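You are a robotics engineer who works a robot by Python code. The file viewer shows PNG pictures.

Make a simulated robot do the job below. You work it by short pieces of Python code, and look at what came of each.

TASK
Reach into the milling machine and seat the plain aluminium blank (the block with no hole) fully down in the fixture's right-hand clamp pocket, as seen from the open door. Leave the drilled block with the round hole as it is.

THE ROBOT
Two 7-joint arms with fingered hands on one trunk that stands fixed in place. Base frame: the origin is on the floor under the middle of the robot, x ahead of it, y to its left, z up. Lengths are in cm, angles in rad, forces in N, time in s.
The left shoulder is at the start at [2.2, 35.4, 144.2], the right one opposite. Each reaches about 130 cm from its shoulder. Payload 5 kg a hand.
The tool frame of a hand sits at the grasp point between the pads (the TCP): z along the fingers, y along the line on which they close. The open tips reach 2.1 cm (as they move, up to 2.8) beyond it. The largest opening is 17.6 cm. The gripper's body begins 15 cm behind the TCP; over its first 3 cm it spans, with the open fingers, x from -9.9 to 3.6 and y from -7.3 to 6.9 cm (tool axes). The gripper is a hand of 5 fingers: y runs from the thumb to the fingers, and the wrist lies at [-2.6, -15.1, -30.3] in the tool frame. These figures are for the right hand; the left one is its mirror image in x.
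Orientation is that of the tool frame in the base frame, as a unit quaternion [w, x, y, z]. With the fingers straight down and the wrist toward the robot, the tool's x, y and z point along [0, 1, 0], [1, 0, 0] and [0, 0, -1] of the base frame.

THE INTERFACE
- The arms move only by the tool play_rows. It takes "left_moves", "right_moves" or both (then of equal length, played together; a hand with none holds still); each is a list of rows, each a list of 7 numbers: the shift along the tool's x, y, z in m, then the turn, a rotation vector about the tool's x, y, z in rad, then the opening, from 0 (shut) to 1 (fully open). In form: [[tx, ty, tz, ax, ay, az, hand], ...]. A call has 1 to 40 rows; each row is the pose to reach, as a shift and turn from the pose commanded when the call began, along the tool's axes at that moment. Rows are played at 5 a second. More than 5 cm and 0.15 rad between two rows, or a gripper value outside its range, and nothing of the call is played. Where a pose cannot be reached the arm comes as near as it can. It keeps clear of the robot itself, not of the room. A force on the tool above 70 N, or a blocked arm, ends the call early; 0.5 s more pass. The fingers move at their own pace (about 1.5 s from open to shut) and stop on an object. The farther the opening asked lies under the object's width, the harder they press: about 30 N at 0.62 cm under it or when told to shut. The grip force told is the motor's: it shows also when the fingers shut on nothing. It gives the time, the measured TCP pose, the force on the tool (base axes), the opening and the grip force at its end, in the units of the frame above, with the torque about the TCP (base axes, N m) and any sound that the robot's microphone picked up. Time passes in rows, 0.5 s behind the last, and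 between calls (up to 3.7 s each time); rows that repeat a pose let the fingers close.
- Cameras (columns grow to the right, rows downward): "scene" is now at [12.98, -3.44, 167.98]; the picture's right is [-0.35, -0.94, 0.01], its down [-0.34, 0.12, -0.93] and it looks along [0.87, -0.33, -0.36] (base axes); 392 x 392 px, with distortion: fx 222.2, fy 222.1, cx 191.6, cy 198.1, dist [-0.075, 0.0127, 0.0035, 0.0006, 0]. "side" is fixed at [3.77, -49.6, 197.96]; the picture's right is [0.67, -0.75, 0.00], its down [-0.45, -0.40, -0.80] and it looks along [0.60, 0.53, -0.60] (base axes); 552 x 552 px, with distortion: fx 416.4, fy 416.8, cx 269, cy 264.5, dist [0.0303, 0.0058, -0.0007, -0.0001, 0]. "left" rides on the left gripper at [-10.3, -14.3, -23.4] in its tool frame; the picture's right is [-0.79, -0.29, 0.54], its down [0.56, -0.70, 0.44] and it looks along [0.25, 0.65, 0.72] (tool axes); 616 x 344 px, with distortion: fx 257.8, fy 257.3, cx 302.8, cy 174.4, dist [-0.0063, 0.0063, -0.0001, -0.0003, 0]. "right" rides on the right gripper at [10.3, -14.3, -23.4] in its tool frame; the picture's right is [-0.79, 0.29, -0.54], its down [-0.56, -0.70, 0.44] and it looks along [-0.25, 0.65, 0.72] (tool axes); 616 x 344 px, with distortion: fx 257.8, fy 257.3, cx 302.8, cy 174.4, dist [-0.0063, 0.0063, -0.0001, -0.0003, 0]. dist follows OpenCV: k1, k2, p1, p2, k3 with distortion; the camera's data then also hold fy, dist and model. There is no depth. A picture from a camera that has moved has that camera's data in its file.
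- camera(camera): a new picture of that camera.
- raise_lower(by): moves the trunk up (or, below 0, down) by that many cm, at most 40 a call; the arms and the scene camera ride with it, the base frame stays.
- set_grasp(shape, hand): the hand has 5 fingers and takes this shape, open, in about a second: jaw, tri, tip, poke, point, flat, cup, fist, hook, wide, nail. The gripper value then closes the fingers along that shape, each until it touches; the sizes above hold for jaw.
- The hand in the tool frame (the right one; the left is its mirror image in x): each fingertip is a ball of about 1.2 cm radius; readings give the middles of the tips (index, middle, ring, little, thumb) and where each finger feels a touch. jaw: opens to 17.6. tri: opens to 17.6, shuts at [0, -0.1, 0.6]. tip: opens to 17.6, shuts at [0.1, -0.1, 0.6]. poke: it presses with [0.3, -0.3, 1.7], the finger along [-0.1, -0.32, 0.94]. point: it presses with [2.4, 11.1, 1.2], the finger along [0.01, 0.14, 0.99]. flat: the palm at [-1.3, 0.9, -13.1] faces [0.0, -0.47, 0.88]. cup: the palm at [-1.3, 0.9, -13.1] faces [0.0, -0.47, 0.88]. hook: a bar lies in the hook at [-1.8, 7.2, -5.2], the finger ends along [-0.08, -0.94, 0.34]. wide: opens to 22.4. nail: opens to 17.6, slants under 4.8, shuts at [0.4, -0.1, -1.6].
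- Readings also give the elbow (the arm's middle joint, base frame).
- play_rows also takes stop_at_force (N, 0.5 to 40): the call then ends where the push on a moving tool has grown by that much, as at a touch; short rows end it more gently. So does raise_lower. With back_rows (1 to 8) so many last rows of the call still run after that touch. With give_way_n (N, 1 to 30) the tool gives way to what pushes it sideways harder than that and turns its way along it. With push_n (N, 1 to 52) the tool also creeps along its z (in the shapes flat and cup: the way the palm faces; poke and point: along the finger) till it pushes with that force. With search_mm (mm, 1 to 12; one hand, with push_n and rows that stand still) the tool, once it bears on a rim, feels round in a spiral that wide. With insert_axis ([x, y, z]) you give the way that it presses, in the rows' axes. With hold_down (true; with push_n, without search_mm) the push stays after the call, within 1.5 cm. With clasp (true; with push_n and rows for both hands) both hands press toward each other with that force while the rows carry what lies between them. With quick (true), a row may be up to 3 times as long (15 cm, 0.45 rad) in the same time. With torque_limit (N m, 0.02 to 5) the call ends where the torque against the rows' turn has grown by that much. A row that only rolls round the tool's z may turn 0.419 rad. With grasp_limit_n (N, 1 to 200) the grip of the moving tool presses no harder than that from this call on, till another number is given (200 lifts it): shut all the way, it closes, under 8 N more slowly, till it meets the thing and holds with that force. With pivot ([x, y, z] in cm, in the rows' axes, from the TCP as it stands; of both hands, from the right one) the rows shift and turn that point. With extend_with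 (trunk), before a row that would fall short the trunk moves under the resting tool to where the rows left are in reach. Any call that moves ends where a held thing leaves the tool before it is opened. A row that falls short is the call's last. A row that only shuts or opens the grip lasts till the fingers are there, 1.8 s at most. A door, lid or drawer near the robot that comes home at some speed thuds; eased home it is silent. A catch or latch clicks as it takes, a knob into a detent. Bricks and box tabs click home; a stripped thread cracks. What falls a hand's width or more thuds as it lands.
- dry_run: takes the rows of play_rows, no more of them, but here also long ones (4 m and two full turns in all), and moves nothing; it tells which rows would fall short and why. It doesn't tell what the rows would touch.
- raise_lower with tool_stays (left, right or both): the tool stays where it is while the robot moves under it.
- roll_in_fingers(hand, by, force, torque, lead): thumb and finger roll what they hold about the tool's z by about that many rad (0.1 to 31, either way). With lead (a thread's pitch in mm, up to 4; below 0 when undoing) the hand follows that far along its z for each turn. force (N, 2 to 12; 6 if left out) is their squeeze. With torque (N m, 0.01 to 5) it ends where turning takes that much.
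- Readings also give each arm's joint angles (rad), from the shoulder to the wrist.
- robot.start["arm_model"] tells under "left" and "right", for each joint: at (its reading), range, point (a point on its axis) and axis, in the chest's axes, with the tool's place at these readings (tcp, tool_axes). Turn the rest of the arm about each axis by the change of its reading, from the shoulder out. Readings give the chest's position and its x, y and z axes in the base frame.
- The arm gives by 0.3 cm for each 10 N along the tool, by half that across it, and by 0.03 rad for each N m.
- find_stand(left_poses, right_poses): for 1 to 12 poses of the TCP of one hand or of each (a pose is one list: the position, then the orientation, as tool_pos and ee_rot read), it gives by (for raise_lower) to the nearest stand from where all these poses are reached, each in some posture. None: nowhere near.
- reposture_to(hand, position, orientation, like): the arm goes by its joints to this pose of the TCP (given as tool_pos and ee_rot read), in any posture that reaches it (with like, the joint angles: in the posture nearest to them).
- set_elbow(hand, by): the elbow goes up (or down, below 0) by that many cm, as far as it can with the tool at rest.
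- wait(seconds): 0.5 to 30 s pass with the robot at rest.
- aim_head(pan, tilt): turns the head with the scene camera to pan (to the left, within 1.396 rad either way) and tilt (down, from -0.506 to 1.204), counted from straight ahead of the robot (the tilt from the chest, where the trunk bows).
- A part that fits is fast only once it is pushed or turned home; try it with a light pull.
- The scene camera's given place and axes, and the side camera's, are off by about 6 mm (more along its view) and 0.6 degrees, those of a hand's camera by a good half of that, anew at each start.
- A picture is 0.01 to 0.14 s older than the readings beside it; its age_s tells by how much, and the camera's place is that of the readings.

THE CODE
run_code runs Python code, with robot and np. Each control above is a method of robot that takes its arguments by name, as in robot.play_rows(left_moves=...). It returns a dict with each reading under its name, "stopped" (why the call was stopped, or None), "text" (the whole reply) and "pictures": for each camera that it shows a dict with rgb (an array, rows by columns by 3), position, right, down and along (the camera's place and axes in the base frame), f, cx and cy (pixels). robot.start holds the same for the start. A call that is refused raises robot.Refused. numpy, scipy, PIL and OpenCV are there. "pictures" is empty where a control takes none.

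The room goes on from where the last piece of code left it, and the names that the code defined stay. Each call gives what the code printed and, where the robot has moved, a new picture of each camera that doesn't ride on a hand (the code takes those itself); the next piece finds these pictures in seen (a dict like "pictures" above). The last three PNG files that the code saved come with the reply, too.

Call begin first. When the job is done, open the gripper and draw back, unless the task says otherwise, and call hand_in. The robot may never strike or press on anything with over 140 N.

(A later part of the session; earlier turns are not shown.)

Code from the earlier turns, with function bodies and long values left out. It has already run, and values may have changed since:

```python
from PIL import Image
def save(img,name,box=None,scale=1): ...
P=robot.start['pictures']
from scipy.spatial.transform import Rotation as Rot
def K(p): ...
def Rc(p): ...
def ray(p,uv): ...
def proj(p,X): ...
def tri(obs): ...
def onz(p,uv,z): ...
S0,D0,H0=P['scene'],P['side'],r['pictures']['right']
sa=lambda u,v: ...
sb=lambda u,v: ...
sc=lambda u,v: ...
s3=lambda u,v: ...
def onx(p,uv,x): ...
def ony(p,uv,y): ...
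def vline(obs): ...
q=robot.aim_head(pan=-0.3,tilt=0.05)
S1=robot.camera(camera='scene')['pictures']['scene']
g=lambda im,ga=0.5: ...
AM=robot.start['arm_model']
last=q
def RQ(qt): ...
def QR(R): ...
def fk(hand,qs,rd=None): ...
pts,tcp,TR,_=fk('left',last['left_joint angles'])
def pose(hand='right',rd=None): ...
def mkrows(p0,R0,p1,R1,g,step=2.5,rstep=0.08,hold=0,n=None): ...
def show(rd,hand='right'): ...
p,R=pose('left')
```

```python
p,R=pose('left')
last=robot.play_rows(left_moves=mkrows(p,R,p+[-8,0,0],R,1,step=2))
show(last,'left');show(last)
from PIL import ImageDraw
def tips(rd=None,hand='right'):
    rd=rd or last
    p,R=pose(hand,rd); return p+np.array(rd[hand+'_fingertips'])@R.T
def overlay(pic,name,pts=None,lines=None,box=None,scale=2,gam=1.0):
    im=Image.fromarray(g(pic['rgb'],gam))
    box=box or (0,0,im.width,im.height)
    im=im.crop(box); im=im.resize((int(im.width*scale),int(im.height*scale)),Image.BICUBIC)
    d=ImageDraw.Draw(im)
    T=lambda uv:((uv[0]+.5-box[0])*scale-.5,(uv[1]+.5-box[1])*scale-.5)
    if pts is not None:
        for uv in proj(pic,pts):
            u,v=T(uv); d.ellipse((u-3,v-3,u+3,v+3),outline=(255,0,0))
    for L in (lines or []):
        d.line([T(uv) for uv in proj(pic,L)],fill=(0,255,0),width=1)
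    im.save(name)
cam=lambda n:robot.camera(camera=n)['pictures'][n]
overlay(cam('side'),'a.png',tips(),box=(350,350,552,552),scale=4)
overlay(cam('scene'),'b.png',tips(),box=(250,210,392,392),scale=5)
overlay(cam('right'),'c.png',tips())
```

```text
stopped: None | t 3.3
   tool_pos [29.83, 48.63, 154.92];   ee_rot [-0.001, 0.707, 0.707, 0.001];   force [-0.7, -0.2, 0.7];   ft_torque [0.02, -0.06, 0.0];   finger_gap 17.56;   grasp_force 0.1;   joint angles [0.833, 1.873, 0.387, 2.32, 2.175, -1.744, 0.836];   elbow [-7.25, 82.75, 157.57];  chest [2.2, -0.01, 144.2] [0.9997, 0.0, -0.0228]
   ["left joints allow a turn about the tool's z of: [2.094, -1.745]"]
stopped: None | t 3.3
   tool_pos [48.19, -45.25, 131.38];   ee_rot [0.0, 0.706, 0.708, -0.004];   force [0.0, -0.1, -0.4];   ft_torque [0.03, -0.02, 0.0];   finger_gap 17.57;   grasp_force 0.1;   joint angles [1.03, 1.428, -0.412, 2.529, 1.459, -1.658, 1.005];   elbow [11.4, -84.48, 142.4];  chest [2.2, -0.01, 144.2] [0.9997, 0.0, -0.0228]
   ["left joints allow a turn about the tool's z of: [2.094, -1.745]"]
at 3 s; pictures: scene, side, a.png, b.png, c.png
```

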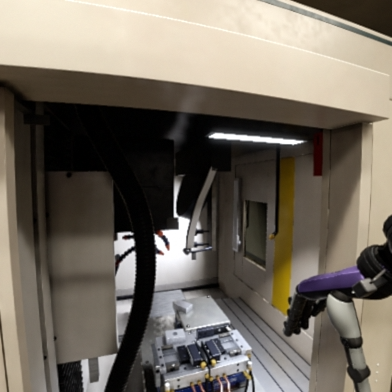

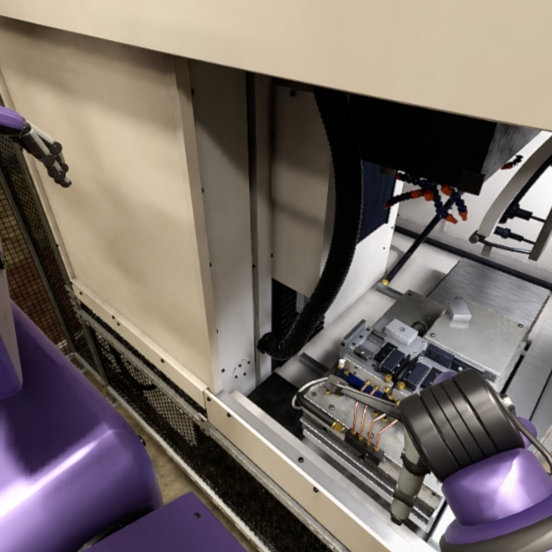

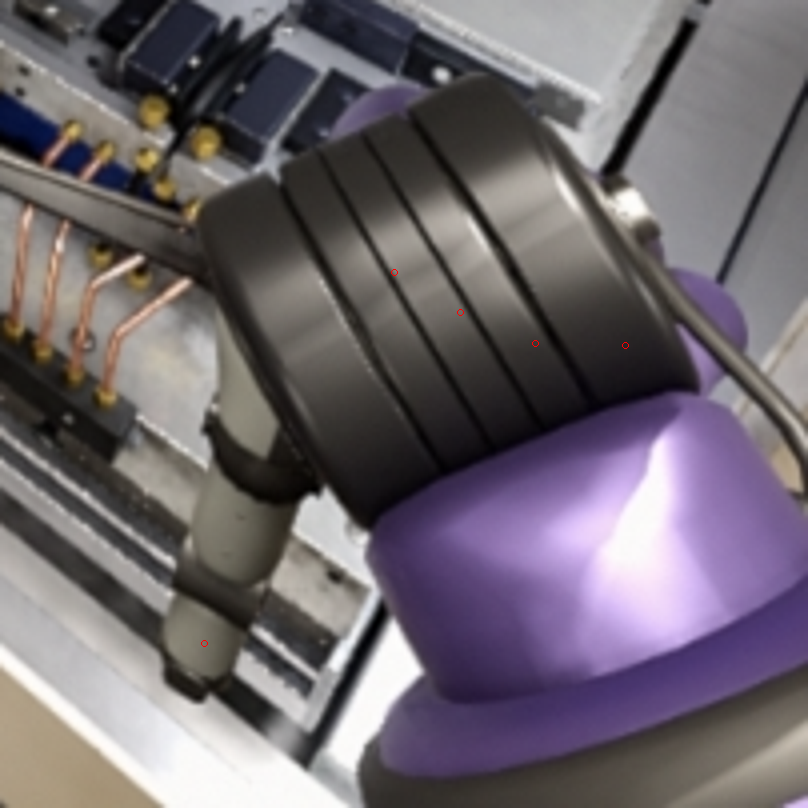

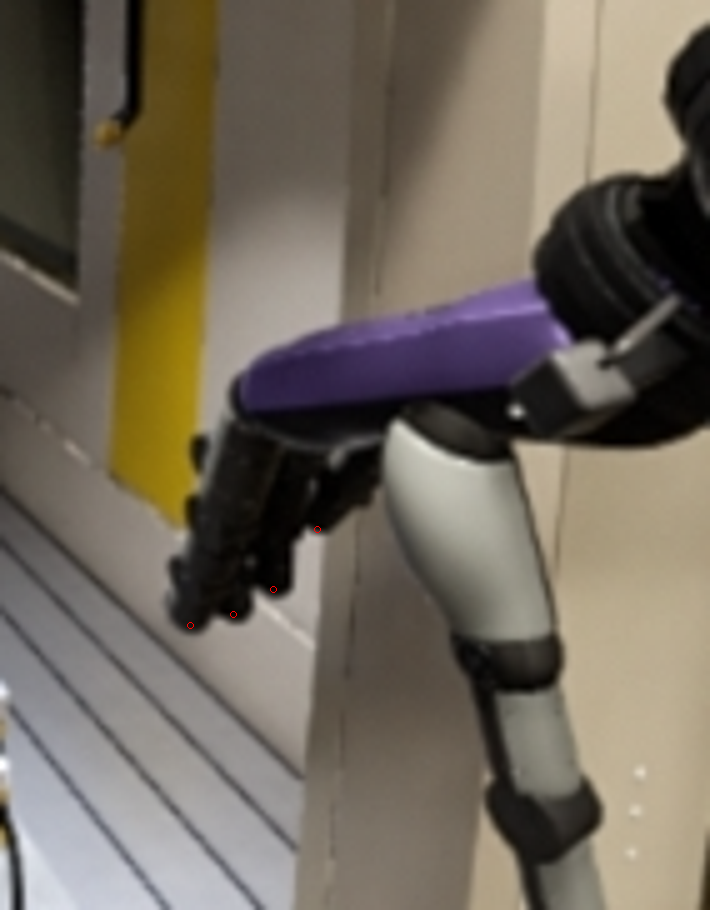

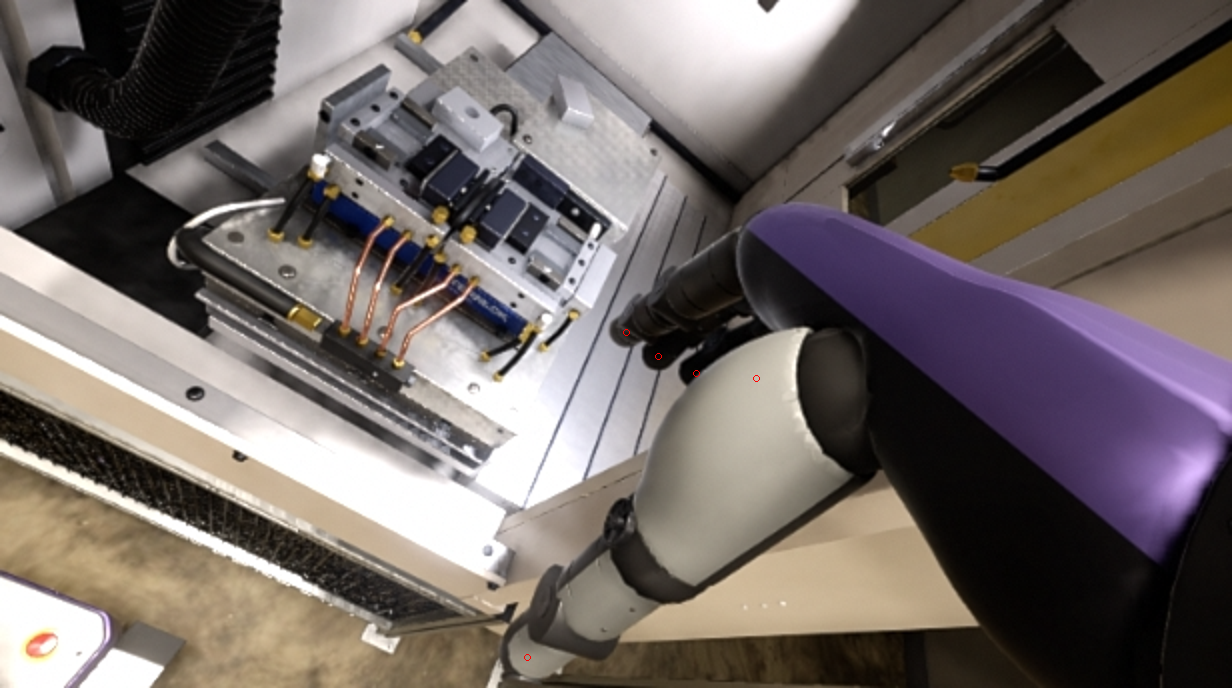

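```python
s5=lambda u,v:(140+(u+.5)/5-.5,10+(v+.5)/5-.5)
for nm,uv in [('jaw rear',(668,497)),('jaw front',(612,588)),('rail rear',(765,545)),('rail front',(695,675)),('rs L',(695,497)),('rs R',(762,545)),('fs L',(630,590)),('fs R',(700,640))]:
    print(nm,onz(H0,s5(*uv),110.5).round(1))
for uv in [(442,170),(555,268),(497,308),(385,207)]: print('drilled',onz(H0,s5(*uv),112.2).round(1))
from scipy.optimize import least_squares
RD=np.array([[0,1,0],[1,0,0],[0,0,-1.]]).T
def ori(yaw=0,pitch=0,roll=0):
    # yaw about base z (deg, + left); pitch about tool x (+ fingers forward); roll about tool y
    return Rot.from_euler('z',yaw,degrees=True).as_matrix()@RD@Rot.from_euler('y',roll,degrees=True).as_matrix()@Rot.from_euler('x',-pitch,degrees=True).as_matrix()
print(ori(0,30).round(2))
lo,hi=np.array(AM['right']['range']).T
def ik(p,R,elb_y,dz=0,q0=(0.6,0.1,0,1.6,0,-1.3,0)):
    def f(qs):
        pts,t,TR,_=fk('right',qs)
        return np.r_[t+[0,0,dz]-p,30*Rot.from_matrix(TR.T@R).as_rotvec(),0.3*(pts[3][1]-elb_y)]
    best=None
    for q_ in [q0,(0.6,0.1,0,1.6,1.5,-1.3,0),(0.6,0.1,0,1.6,0,1.3,0),(0.6,0.1,0,1.6,-1.5,1.3,1.5),(0.6,0.1,0,1.6,0,-1.3,1.5)]:
        s=least_squares(f,q_,bounds=(lo,hi))
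        if best is None or s.cost<best.cost-1e-3: best=s
    pts=fk('right',best.x)[0]+[0,0,dz]
    return best.x.round(2),round(best.cost,2),pts[3].round(0),pts[5].round(0)
for dz in (0,10,19):
  for p_,R_ in [((55,-35,131),ori(0,0)),((60,-35,131),ori(0,25)),((70,-35,131),ori(0,25)),((82,-40,112),ori(0,0)),((82,-40,112),ori(-90,0)),((82,-40,112),ori(90,0))]:
    print(dz,p_,ik(np.array(p_),R_,-40,dz))
```

```text
jaw rear [ 86.7 -36.2 110.5]
jaw front [ 79.  -36.4 110.5]
rail rear [ 88.4 -41.8 110.5]
rail front [ 77.5 -41.9 110.5]
rs L [ 88.1 -37.4 110.5]
rs R [ 88.3 -41.7 110.5]
fs L [ 79.6 -37.2 110.5]
fs R [ 79.6 -41.3 110.5]
drilled [ 94.5 -17.9 112.2]
drilled [ 93.9 -25.  112.2]
drilled [ 88.3 -24.4 112.2]
drilled [ 89.2 -17.6 112.2]
[[ 0.    0.87  0.5 ]
 [ 1.    0.    0.  ]
 [ 0.    0.5  -0.87]]
0 (55, -35, 131) (array([ 1.06,  0.85, -0.48,  2.39,  1.12, -2.01,  1.02]), np.float64(48.12), array([ 33., -72., 130.]), array([ 41., -38., 160.]))
0 (60, -35, 131) (array([ 0.6 ,  0.17,  0.05,  2.51,  0.24, -2.01,  0.14]), np.float64(12.16), array([ 32., -44., 105.]), array([ 38., -40., 151.]))
0 (70, -35, 131) (array([ 0.65,  0.09,  0.01,  2.39,  0.09, -1.95,  0.06]), np.float64(0.0), array([ 35., -40., 107.]), array([ 44., -38., 152.]))
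0 (82, -40, 112) (array([ 0.69,  0.09,  0.07,  1.81,  0.09, -1.85, -0.05]), np.float64(0.0), array([ 36., -40., 108.]), array([ 67., -43., 142.]))
0 (82, -40, 112) (array([ 2.1 ,  0.23, -2.57,  1.39, -1.28,  1.42, -0.75]), np.float64(1.34), array([ 46., -45., 166.]), array([ 80., -24., 142.]))
0 (82, -40, 112) (array([ 1.  ,  0.33, -0.11,  1.13, -2.1 ,  2.01,  1.88]), np.float64(6.41), array([ 44., -51., 121.]), array([ 85., -55., 142.]))
10 (55, -35, 131) (array([ 0.46,  0.53, -0.06,  2.51,  0.64, -2.01,  0.57]), np.float64(33.85), array([ 24., -60., 117.]), array([ 39., -41., 156.]))
10 (60, -35, 131) (array([ 0.42,  0.09,  0.06,  2.51,  0.13, -1.93,  0.04]), np.float64(9.22), array([ 25., -40., 110.]), array([ 39., -39., 154.]))
10 (70, -35, 131) (array([ 0.41,  0.09,  0.02,  2.41,  0.08, -1.72,  0.06]), np.float64(0.0), array([ 25., -40., 110.]), array([ 44., -38., 152.]))
10 (82, -40, 112) (array([ 0.55,  0.09,  0.07,  1.78,  0.09, -1.68, -0.05]), np.float64(0.0), array([ 31., -40., 113.]), array([ 67., -43., 142.]))
10 (82, -40, 112) (array([ 1.96,  0.23, -2.57,  1.36, -1.36,  1.36, -0.67]), np.float64(1.16), array([ 49., -45., 170.]), array([ 80., -24., 142.]))
10 (82, -40, 112) (array([ 0.89,  0.21,  0.09,  1.1 , -2.35,  2.01,  1.7 ]), np.float64(2.15), array([ 42., -46., 126.]), array([ 85., -55., 142.]))
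19 (55, -35, 131) (array([ 0.25,  0.17,  0.02,  2.51,  0.21, -2.01,  0.15]), np.float64(8.18), array([ 18., -44., 116.]), array([ 38., -39., 157.]))
19 (60, -35, 131) (array([ 0.12,  0.09,  0.05,  2.51,  0.11, -1.58,  0.04]), np.float64(5.0), array([ 11., -40., 114.]), array([ 37., -38., 152.]))
19 (70, -35, 131) (array([ 0.21,  0.09,  0.01,  2.37,  0.07, -1.49,  0.06]), np.float64(0.0), array([ 16., -40., 115.]), array([ 44., -38., 152.]))
19 (82, -40, 112) (array([ 0.45,  0.09,  0.06,  1.71,  0.1 , -1.51, -0.05]), np.float64(0.0), array([ 27., -40., 120.]), array([ 67., -43., 142.]))
19 (82, -40, 112) (array([ 1.82,  0.21, -2.57,  1.29, -1.42,  1.3 , -0.63]), np.float64(0.82), array([ 51., -44., 172.]), array([ 80., -24., 142.]))
19 (82, -40, 112) (array([ 0.86,  0.07,  0.36,  1.02,  0.43, -2.01, -1.69]), np.float64(0.0), array([ 42., -40., 133.]), array([ 85., -55., 142.]))
at 3 s; pictures: none, as the robot has not moved
```

```python
G=1.0
def go(p1,R1=None,grip=None,step=2.0,rstep=0.06,hold=0,dry=False,quiet=False,**kw):
    global last,G
    p0,R0=pose()
    if R1 is None: R1=R0
    if grip is not None and not dry: G=grip
    rows=mkrows(p0,R0,np.array(p1,float),R1,G,step,rstep,hold)
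    if dry:
        print(robot.dry_run(right_moves=rows)['text']);return
    last=robot.play_rows(right_moves=rows,**kw)
    if not quiet or last['stopped']: show(last)
    return last
go((52,-34,129),ori(0,0),dry=True)
go((52,-34,129),ori(0,0))
last=robot.raise_lower(by=12)
show(last);show(last,'left')
last=robot.aim_head(pan=-0.33,tilt=0.55)
print(fk('right',last['right_joint angles'])[0].round(1))
```

```text
every row is in reach
right fingertips at the last pose, as now bent (base frame): [[61.9, -33.0, 128.5], [61.9, -36.0, 128.4], [61.9, -38.9, 129.1], [61.6, -41.6, 132.3], [41.8, -34.0, 128.7]]
stopped: None | t 5.7
   tool_pos [51.8, -33.99, 128.94];   ee_rot [0.0, 0.709, 0.705, 0.002];   force [0.7, 0.6, 0.0];   ft_torque [0.02, -0.04, -0.01];   finger_gap 17.58;   grasp_force 0.1;   joint angles [1.332, 1.077, -0.801, 2.536, 1.285, -1.841, 1.267];   elbow [27.83, -78.32, 140.46];  chest [2.21, -0.05, 144.25] [0.9997, 0.0, -0.0228]
   ["right joints allow a turn about the tool's z of: [2.094, -4.189]"]
stopped: None | t 7.8
   tool_pos [51.92, -33.95, 140.96];   ee_rot [0.0, 0.709, 0.705, 0.002];   force [0.2, 0.2, 0.2];   ft_torque [-0.01, 0.03, 0.0];   finger_gap 17.58;   grasp_force 0.0;   joint angles [1.206, 1.007, -0.658, 2.534, 1.257, -1.936, 1.236];   elbow [29.74, -76.34, 148.73];  chest [2.2, 0.0, 156.19] [0.9999, 0.0, -0.0154]
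stopped: None | t 7.8
   tool_pos [30.04, 48.57, 166.84];   ee_rot [-0.002, 0.708, 0.707, 0.0];   force [0.9, -0.3, -0.3];   ft_torque [0.0, 0.09, -0.01];   finger_gap 17.56;   grasp_force 0.0;   joint angles [0.906, 1.967, 0.255, 2.318, 2.201, -1.656, 0.773];   elbow [-11.54, 81.26, 171.46];  chest [2.2, 0.0, 156.19] [0.9999, 0.0, -0.0154]
[[  2.1 -26.9 156.2]
 [  2.1 -35.4 156.2]
 [  9.6 -48.1 153.4]
 [ 29.8 -76.5 148.8]
 [ 33.6 -64.3 157. ]
 [ 34.5 -36.7 171.8]
 [ 37.9 -36.7 167.4]]
at 9 s; pictures: scene, side
```

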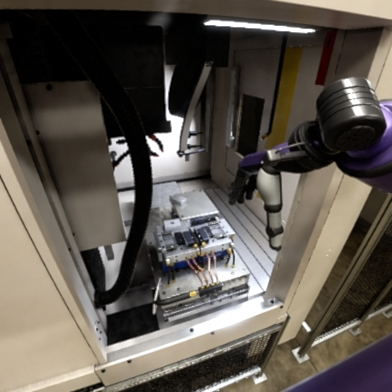

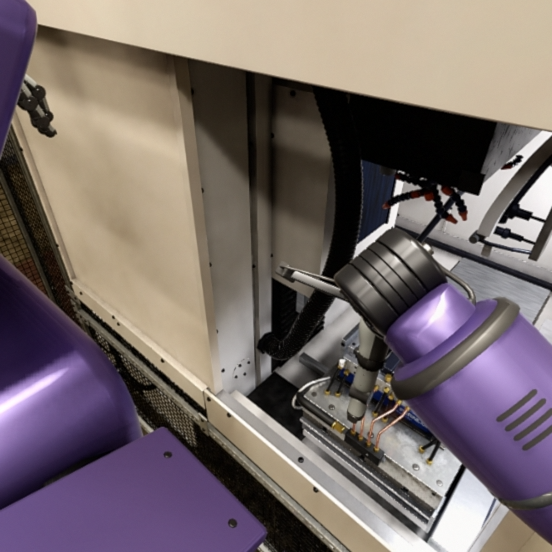

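```python
go((60,-34,124),ori(0,15),dry=True)
go((60,-34,124),ori(0,15))
last=robot.set_elbow(hand='right',by=-20)
show(last)
print(fk('right',last['right_joint angles'])[0].round(1))
```

```text
right hand would fall short: row 2, 3, 4, 5, 6, 7, 8, 9, 10 (row 2: joint 4 at its end (1 is at the shoulder); short by 0.9 cm and 0.017 rad; the last pose is in reach with the trunk moved by 5.0 cm; with extend_with the robot looks for a place from which the rows are in reach)
right fingertips at the last pose, as now bent (base frame): [[69.7, -32.7, 126.2], [69.7, -35.7, 126.1], [69.7, -38.6, 126.8], [68.5, -41.3, 129.8], [50.2, -33.9, 121.2]]
stopped: None | t 10.0
   tool_pos [53.23, -33.9, 138.54];   ee_rot [0.011, 0.708, 0.706, 0.01];   force [-1.0, 0.6, 0.4];   ft_torque [-0.16, -0.07, 0.02];   finger_gap 17.58;   grasp_force 0.0;   joint angles [1.19, 1.051, -0.738, 2.548, 1.171, -1.852, 1.232];   elbow [28.39, -77.52, 148.52];  chest [2.17, 0.01, 156.24] [0.9999, 0.0, -0.0152]
   ['right hand out of reach, approached as far as the arm can: row 2 (row 2: joint 4 at its end (1 is at the shoulder); short by 1.0 cm and 0.017 rad)', "right joints allow a turn about the tool's z of: [2.094, -4.189]"]
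stopped: None | t 11.2
   tool_pos [53.26, -33.98, 138.59];   ee_rot [0.009, 0.709, 0.705, 0.015];   force [0.3, -1.1, -0.3];   ft_torque [-0.03, 0.01, -0.04];   finger_gap 17.58;   grasp_force 0.2;   joint angles [0.983, 0.902, -0.483, 2.552, 1.094, -2.023, 1.14];   elbow [30.55, -73.6, 140.94];  chest [2.22, 0.04, 156.29] [0.9999, 0.0, -0.0152]
   ['right hand out of reach, approached as far as the arm can: row 1']
[[  2.2 -26.8 156.3]
 [  2.2 -35.4 156.3]
 [  9.9 -47.1 151.2]
 [ 30.8 -73.5 141.1]
 [ 34.5 -62.2 150.6]
 [ 35.  -36.8 168.9]
 [ 38.5 -36.8 164.7]]
at 11 s; pictures: scene, side
```

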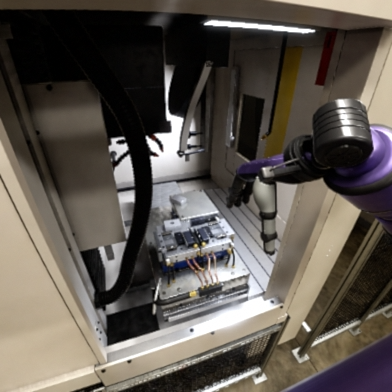

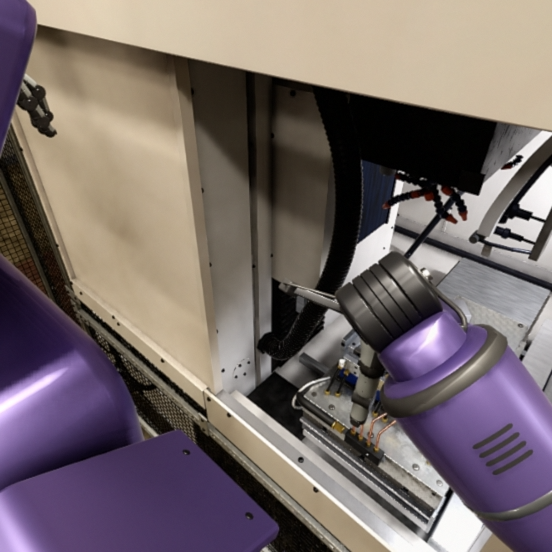

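```python
def safe_go(p1,R1=None,**kw):
    p0,R0=pose()
    rows=mkrows(p0,R0,np.array(p1,float),R0 if R1 is None else R1,G,kw.get('step',2.0),kw.get('rstep',0.06))
    t=robot.dry_run(right_moves=rows)['text']
    if 'every row is in reach' not in t:
        print('NOT MOVED:',t); return None
    return go(p1,R1,**kw)
safe_go((59.5,-34,131),ori(0,7))
print(fk('right',last['right_joint angles'])[0].round(1))
```

```text
stopped: None | t 13.2
   tool_pos [59.4, -33.84, 131.03];   ee_rot [0.043, 0.706, 0.706, 0.039];   force [0.5, 0.3, 1.2];   ft_torque [-0.03, 0.01, 0.02];   finger_gap 17.58;   grasp_force 0.0;   joint angles [0.894, 1.012, -0.698, 2.515, 0.815, -1.735, 1.112];   elbow [26.19, -76.47, 140.2];  chest [2.18, -0.05, 156.16] [0.9999, 0.0, -0.0151]
   ["right joints allow a turn about the tool's z of: [1.571, -4.189]"]
[[  2.2 -26.9 156.2]
 [  2.2 -35.5 156.2]
 [  8.3 -48.2 151.2]
 [ 26.1 -76.5 140.5]
 [ 32.6 -64.3 146.7]
 [ 38.7 -36.5 159.9]
 [ 42.6 -36.5 155.9]]
at 13 s; pictures: scene, side
```

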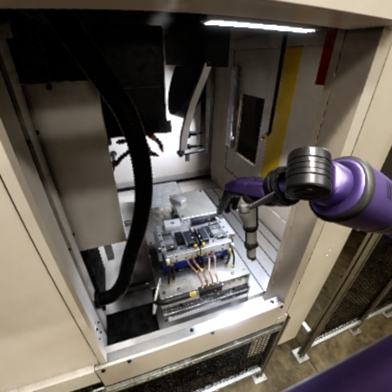

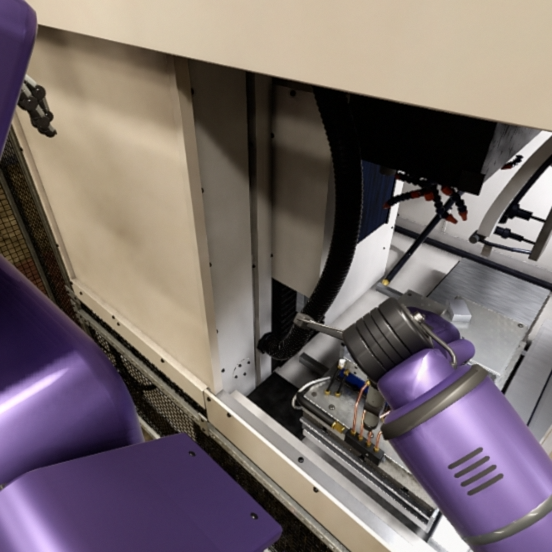

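```python
if safe_go((65,-33,125),ori(0,17)):
    print(fk('right',last['right_joint angles'])[0].round(1))
    last=robot.set_elbow(hand='right',by=-30)
    show(last)
    print(fk('right',last['right_joint angles'])[0].round(1))
H1=cam('right');save(H1['rgb'],'c.png',None,2)
```

```text
stopped: None | t 14.7
   tool_pos [65.0, -33.34, 125.06];   ee_rot [0.106, 0.696, 0.702, 0.103];   force [0.4, 0.0, -0.5];   ft_torque [0.0, -0.02, -0.01];   finger_gap 17.58;   grasp_force 0.1;   joint angles [0.735, 1.028, -0.808, 2.482, 0.431, -1.503, 1.129];   elbow [22.8, -76.66, 137.35];  chest [2.21, -0.02, 156.15] [0.9999, 0.0, -0.0153]
   ["right joints allow a turn about the tool's z of: [0.524, -4.363]"]
[[  2.2 -26.9 156.2]
 [  2.2 -35.4 156.2]
 [  7.4 -48.3 150.4]
 [ 22.9 -76.8 137.1]
 [ 30.7 -64.3 140.7]
 [ 39.9 -35.9 150.2]
 [ 44.4 -35.9 147.1]]
stopped: None | t 18.1
   tool_pos [65.0, -33.38, 125.04];   ee_rot [0.107, 0.699, 0.699, 0.108];   force [1.0, 0.2, 0.4];   ft_torque [0.01, 0.02, 0.0];   finger_gap 17.58;   grasp_force 0.0;   joint angles [0.269, 0.194, -0.073, 2.485, 0.105, -1.772, 0.201];   elbow [18.74, -44.74, 110.06];  chest [2.2, -0.07, 156.2] [0.9999, 0.0001, -0.0152]
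   ['right hand out of reach, approached as far as the arm can: row 1']
[[  2.2 -26.9 156.2]
 [  2.2 -35.5 156.2]
 [  6.1 -38.4 142. ]
 [ 18.7 -44.8 109.9]
 [ 27.7 -42.2 121.8]
 [ 39.8 -36.  150.1]
 [ 44.3 -36.  147. ]]
at 18 s; pictures: scene, side, c.png
```

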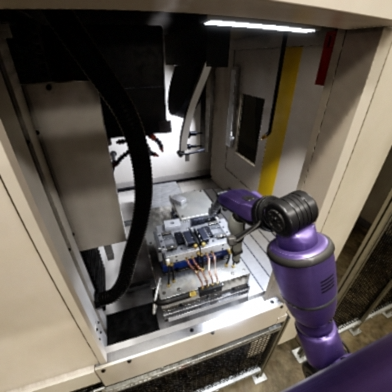

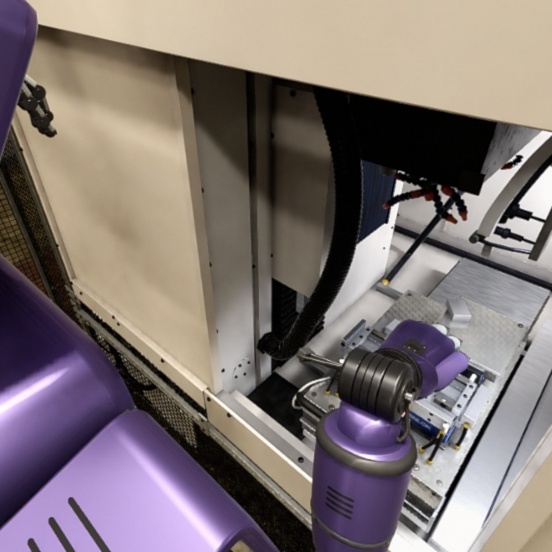

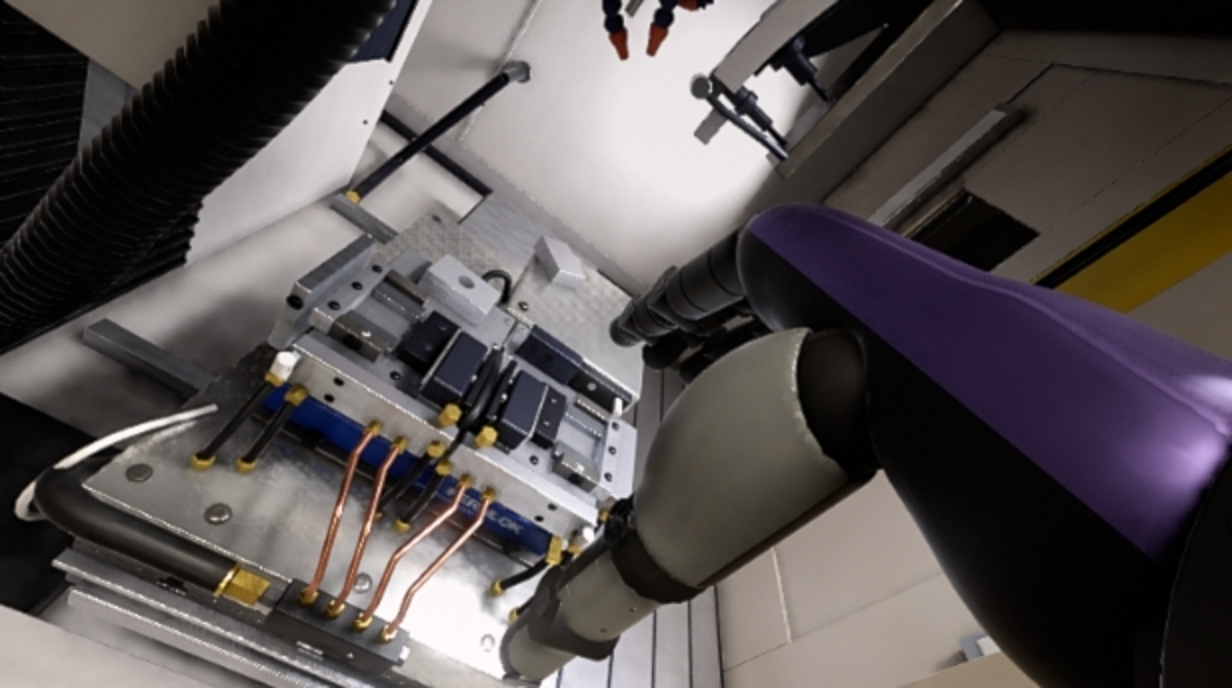

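```python
def grip(v,n=2,**kw):
    global last,G
    G=v
    last=robot.play_rows(right_moves=[[0,0,0,0,0,0,v]]*n,**kw)
    return last
for sh in ['tri','tip']:
    last=robot.set_grasp(shape=sh,hand='right')
    print(sh,1,last['right_finger_gap'],last['right_fingertips'])
    for v in (0.6,0.4):
        grip(v,3); print(sh,v,last['right_finger_gap'],last['right_fingertips'])
    save(cam('right')['rgb'],sh+'.png',None,2)
show(last)
```

```text
tri 1 17.4 [[1.48, 9.99, 0.54], [-1.49, 10.01, 0.68], [-4.28, -1.34, -9.27], [-6.52, -1.66, -10.04], [0.03, -10.22, 0.35]]
tri 0.6 10.45 [[1.44, 6.43, 0.71], [-1.6, 6.51, 0.71], [-4.37, -1.22, -9.71], [-6.37, -1.44, -10.8], [-0.06, -6.76, 0.5]]
tri 0.4 6.89 [[1.56, 4.84, 0.66], [-1.44, 4.74, 0.75], [-4.43, -1.27, -9.67], [-6.39, -1.34, -10.83], [0.01, -4.91, 0.47]]
tip 1 17.19 [[0.09, 9.73, 0.57], [-1.57, -0.55, -7.7], [-4.43, -1.27, -9.67], [-6.39, -1.34, -10.83], [0.05, -10.17, 0.4]]
tip 0.6 10.46 [[0.01, 6.48, 0.73], [-1.51, -0.63, -8.19], [-4.43, -1.27, -9.67], [-6.39, -1.34, -10.83], [-0.03, -6.64, 0.51]]
tip 0.4 6.53 [[0.03, 4.69, 0.76], [-1.51, -0.63, -8.19], [-4.26, -1.14, -9.58], [-6.28, -1.43, -10.77], [0.03, -4.9, 0.48]]
stopped: None | t 27.6
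   tool_pos [65.08, -33.38, 125.16];   ee_rot [0.107, 0.699, 0.699, 0.108];   force [0.4, 0.1, 0.4];   ft_torque [-0.02, -0.01, -0.01];   finger_gap 6.53;   grasp_force 0.1;   joint angles [0.269, 0.195, -0.073, 2.485, 0.105, -1.772, 0.201];   elbow [18.67, -44.85, 110.04];  chest [2.19, -0.04, 156.19] [0.9999, 0.0, -0.0151]
   ["right joints allow a turn about the tool's z of: [1.396, -4.363]"]
at 28 s; pictures: scene, side, tri.png, tip.png
```

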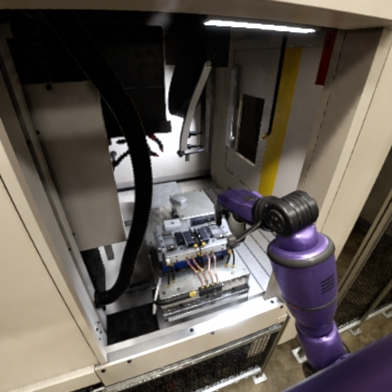

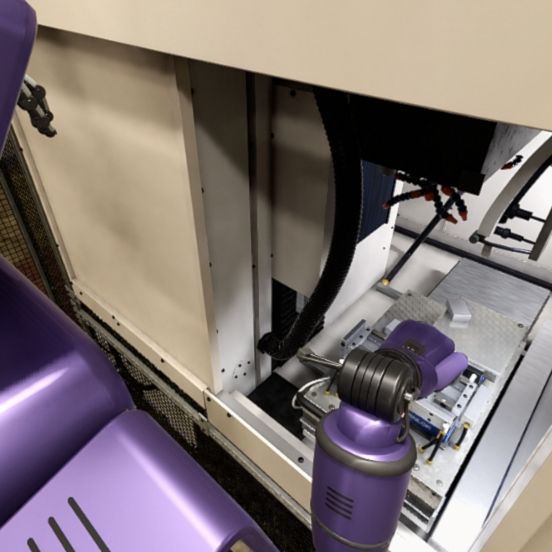

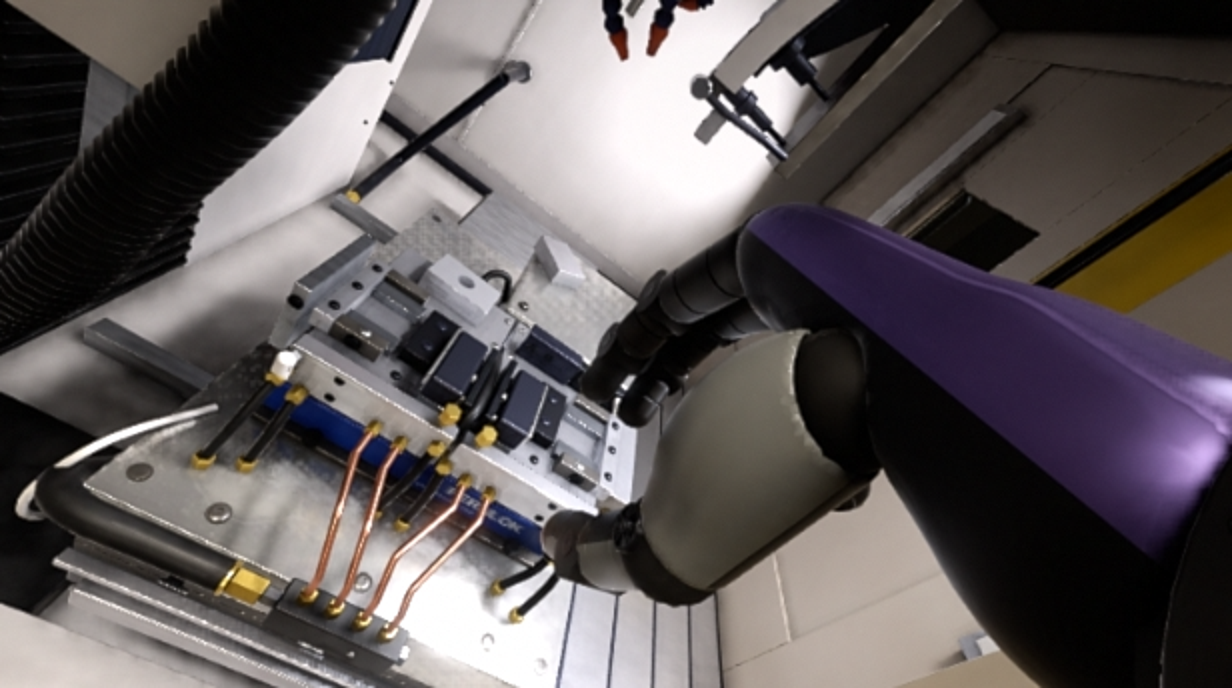

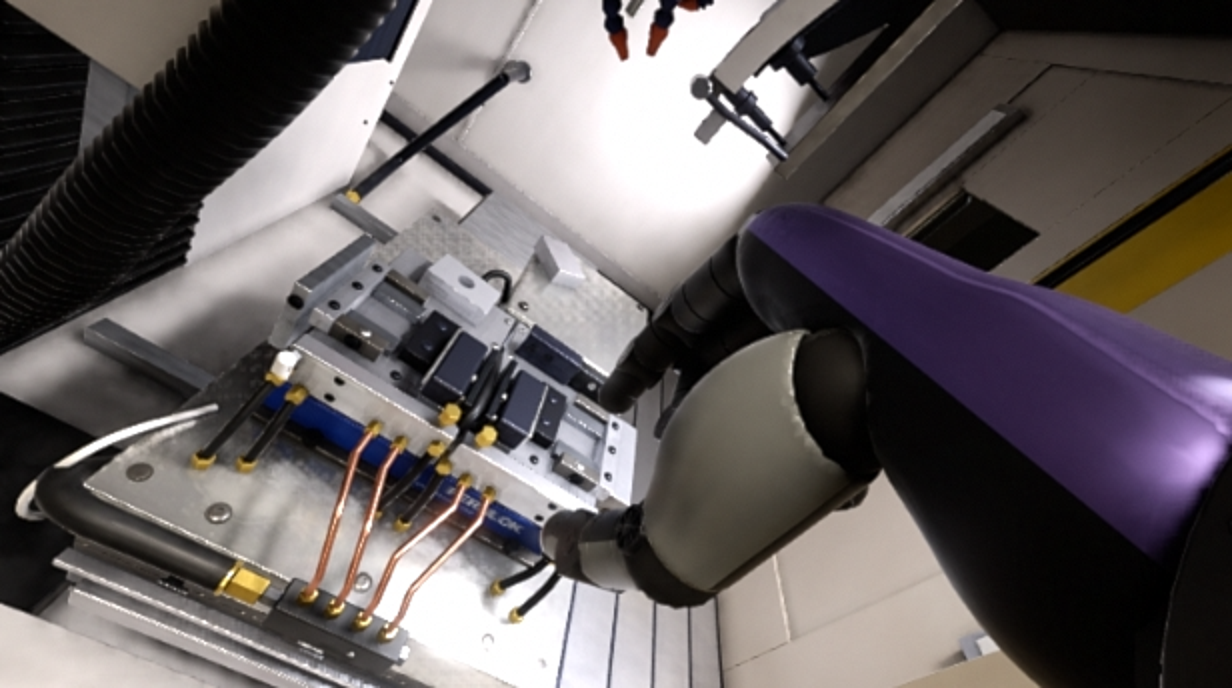

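```python
def clear(rd=None):
    rd=rd or last
    pts=fk('right',rd['right_joint angles'],rd)[0]
    seg=[pts[1],pts[3],pts[4],pts[5],pts[6]]
    S=np.vstack([np.linspace(a,b,15) for a,b in zip(seg[:-1],seg[1:])])
    def db(lo_,hi_): return np.linalg.norm(np.maximum(0,np.maximum(np.array(lo_)-S,S-np.array(hi_))),axis=1).min().round(1)
    print('   axis dist: jamb',db((49,-200,0),(61,-55,200)),'sill',db((48,-200,0),(58,200,94)),'magazine',db((101,-60,137),(200,-27,220)),'head',db((106,-26,149),(200,30,220)),'elbow',pts[3].round(0),'wrist',pts[5].round(0))
last=robot.set_grasp(shape='tri',hand='right');grip(0.6,3)
safe_go((72,-35,124),ori(0,12));clear()
safe_go((78,-37,123),ori(0,6));clear()
H2=cam('right');save(H2['rgb'],'c.png',None,2)
```

```text
stopped: None | t 31.9
   tool_pos [71.81, -34.73, 124.1];   ee_rot [0.072, 0.702, 0.705, 0.072];   force [-0.6, -0.2, 0.2];   ft_torque [0.0, -0.05, -0.01];   finger_gap 10.51;   grasp_force 0.0;   joint angles [0.414, 0.246, -0.089, 2.276, 0.188, -1.794, 0.229];   elbow [24.83, -47.24, 113.27];  chest [2.22, -0.04, 156.14] [0.9999, 0.0, -0.0154]
   ["right joints allow a turn about the tool's z of: [1.396, -4.014]"]
   axis dist: jamb 15.7 sill 30.0 magazine 47.8 head 54.1 elbow [ 25. -47. 113.] wrist [ 49. -37. 151.]
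stopped: None | t 33.2
   tool_pos [78.21, -37.07, 122.75];   ee_rot [0.036, 0.704, 0.709, 0.035];   force [0.1, -0.4, 1.0];   ft_torque [-0.02, -0.04, -0.05];   finger_gap 10.51;   grasp_force 0.0;   joint angles [0.536, 0.253, -0.084, 2.051, 0.236, -1.791, 0.188];   elbow [29.82, -47.58, 116.25];  chest [2.21, -0.06, 156.14] [0.9999, 0.0, -0.0153]
   ["right joints allow a turn about the tool's z of: [1.396, -3.665]"]
   axis dist: jamb 11.5 sill 28.7 magazine 39.1 head 46.2 elbow [ 30. -48. 116.] wrist [ 58. -40. 152.]
at 33 s; pictures: scene, side, c.png
```

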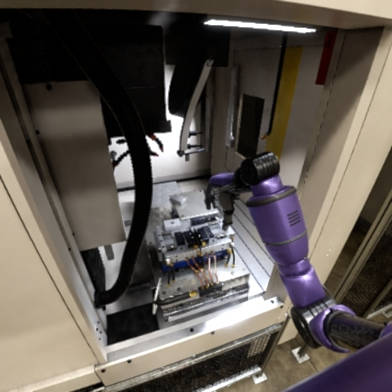

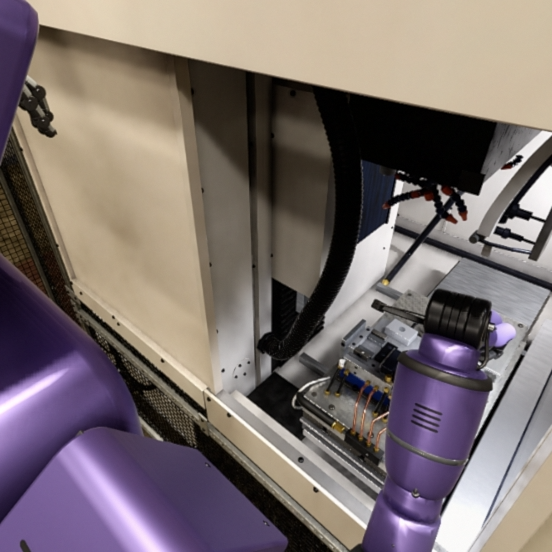

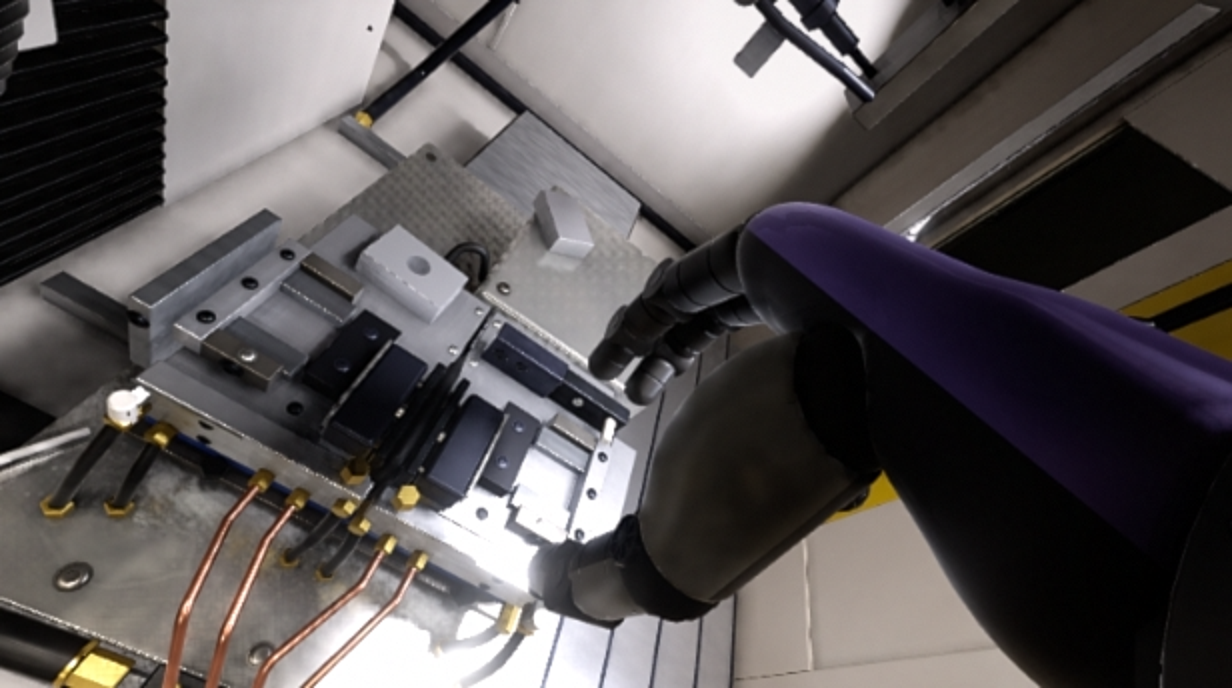

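```python
last=robot.set_elbow(hand='right',by=-4);show(last);clear()
safe_go((86,-42,120),ori(0,6,10));clear()
H3=cam('right');save(H3['rgb'],'c.png',None,2)
uv=proj(H3,[83,-39,110])[0];print(uv)
b=(int(uv[0])-70,int(uv[1])-70,int(uv[0])+70,int(uv[1])+70);print(b)
save(H3['rgb'],'a.png',b,7)
```

```text
stopped: None | t 34.1
   tool_pos [78.22, -37.09, 122.75];   ee_rot [0.04, 0.705, 0.707, 0.039];   force [-0.3, 0.3, -0.2];   ft_torque [0.01, 0.0, 0.0];   finger_gap 10.51;   grasp_force 0.0;   joint angles [0.525, 0.216, -0.058, 2.058, 0.199, -1.791, 0.15];   elbow [29.37, -45.83, 115.63];  chest [2.22, -0.06, 156.11] [0.9999, 0.0, -0.0154]
   ['right hand out of reach, approached as far as the arm can: row 1']
   axis dist: jamb 12.5 sill 28.3 magazine 39.4 head 46.5 elbow [ 30. -46. 116.] wrist [ 58. -40. 152.]
stopped: None | t 35.5
   tool_pos [85.84, -41.86, 120.21];   ee_rot [-0.033, 0.706, 0.701, 0.097];   force [0.0, -0.4, -0.1];   ft_torque [0.01, -0.07, -0.04];   finger_gap 10.53;   grasp_force 0.0;   joint angles [0.581, 0.264, 0.063, 1.789, 0.407, -1.62, 0.126];   elbow [31.35, -48.73, 118.15];  chest [2.14, -0.05, 156.26] [0.9999, 0.0, -0.0153]
   ["right joints allow a turn about the tool's z of: [2.094, -2.443]"]
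   axis dist: jamb 5.2 sill 29.1 magazine 31.3 head 43.2 elbow [ 32. -49. 118.] wrist [ 66. -50. 149.]
[243.73062673 272.75124817]
(173, 202, 313, 342)
at 35 s; pictures: scene, side, c.png, a.png
```

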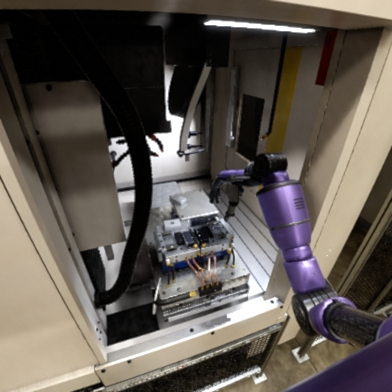

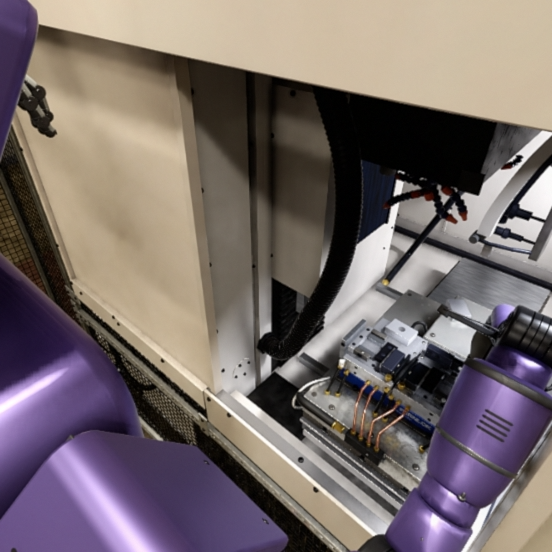

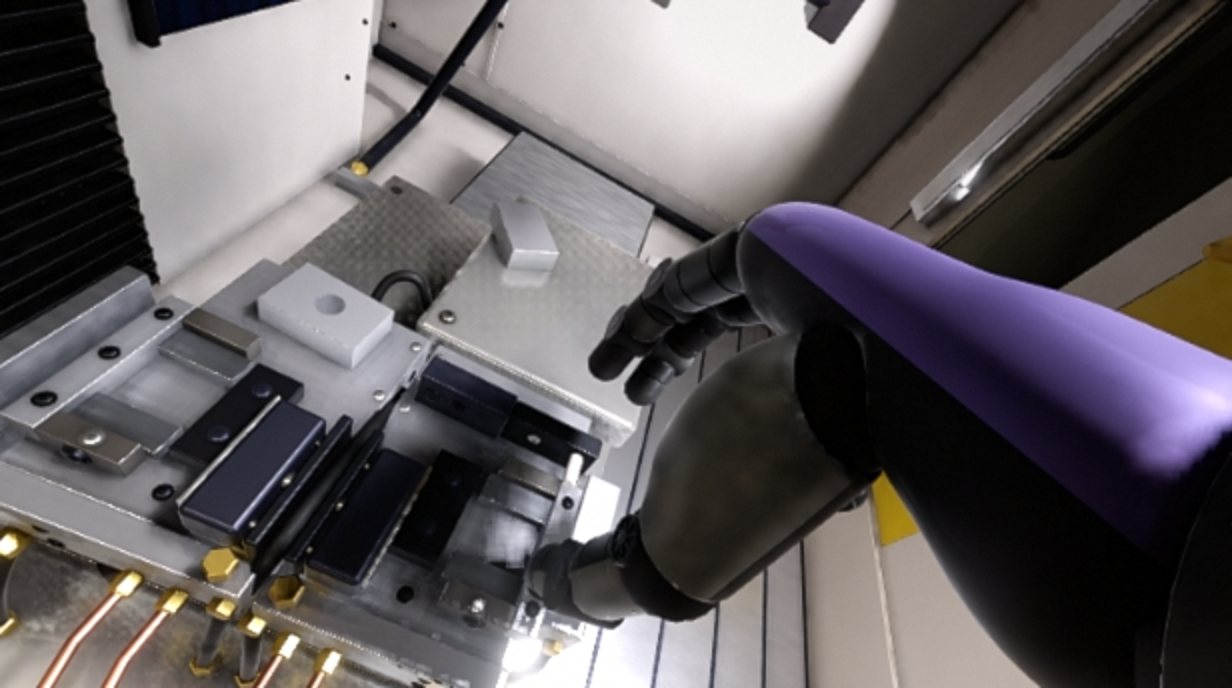

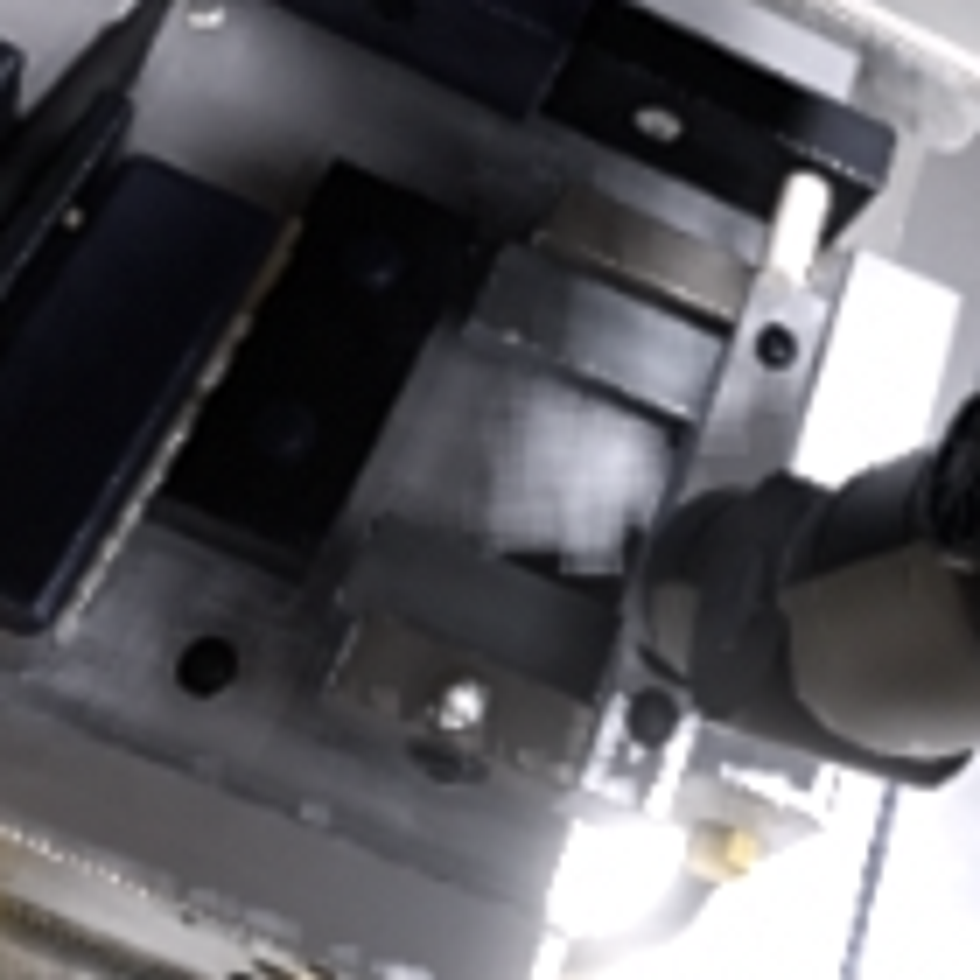

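```python
Dn=seen['side'];Sn=seen['scene']
overlay(Dn,'a.png',lines=[[(60.4,-55.5,z) for z in (92,120,150)],[(50,-56.5,z) for z in (92,120,150)]],box=(400,330,552,552),scale=4)
def ori(yaw=0,pitch=0,roll=0):
    # roll + : wrist toward tool +x (left)
    return Rot.from_euler('z',yaw,degrees=True).as_matrix()@RD@Rot.from_euler('y',-roll,degrees=True).as_matrix()@Rot.from_euler('x',-pitch,degrees=True).as_matrix()
print(ori(0,0,20)@[-2.6,-15.1,-30.3])
safe_go((87,-41,120),ori(0,6,15));clear()
H4=cam('right');save(H4['rgb'],'c.png',None,2)
def zoom(H,X,name,r=70,s=7,gam=0.7,**kw):
    uv=proj(H,X)[0];b=(int(uv[0])-r,int(uv[1])-r,int(uv[0])+r,int(uv[1])+r)
    overlay(H,name,box=b,scale=s,gam=gam,**kw); print(name,b,s)
    return lambda u,v:(b[0]+(u+.5)/s-.5,b[1]+(v+.5)/s-.5)
z4=zoom(H4,[83,-39,110],'b.png')
```

```text
[-15.1          7.92000953  29.36193878]
stopped: None | t 37.7
   tool_pos [87.09, -41.09, 120.01];   ee_rot [0.136, 0.698, 0.701, -0.057];   force [0.5, 0.4, -1.0];   ft_torque [-0.01, 0.03, 0.03];   finger_gap 10.53;   grasp_force 0.0;   joint angles [0.634, 0.29, -0.251, 1.815, 0.04, -1.642, 0.113];   elbow [33.69, -48.71, 119.77];  chest [2.17, -0.03, 156.26] [0.9999, 0.0, -0.0154]
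   ["right joints allow a turn about the tool's z of: [2.094, -2.618]"]
   axis dist: jamb 10.2 sill 29.5 magazine 30.5 head 37.3 elbow [ 33. -49. 120.] wrist [ 67. -36. 149.]
b.png (146, 197, 286, 337) 7
at 38 s; pictures: scene, side, a.png, c.png, b.png
```

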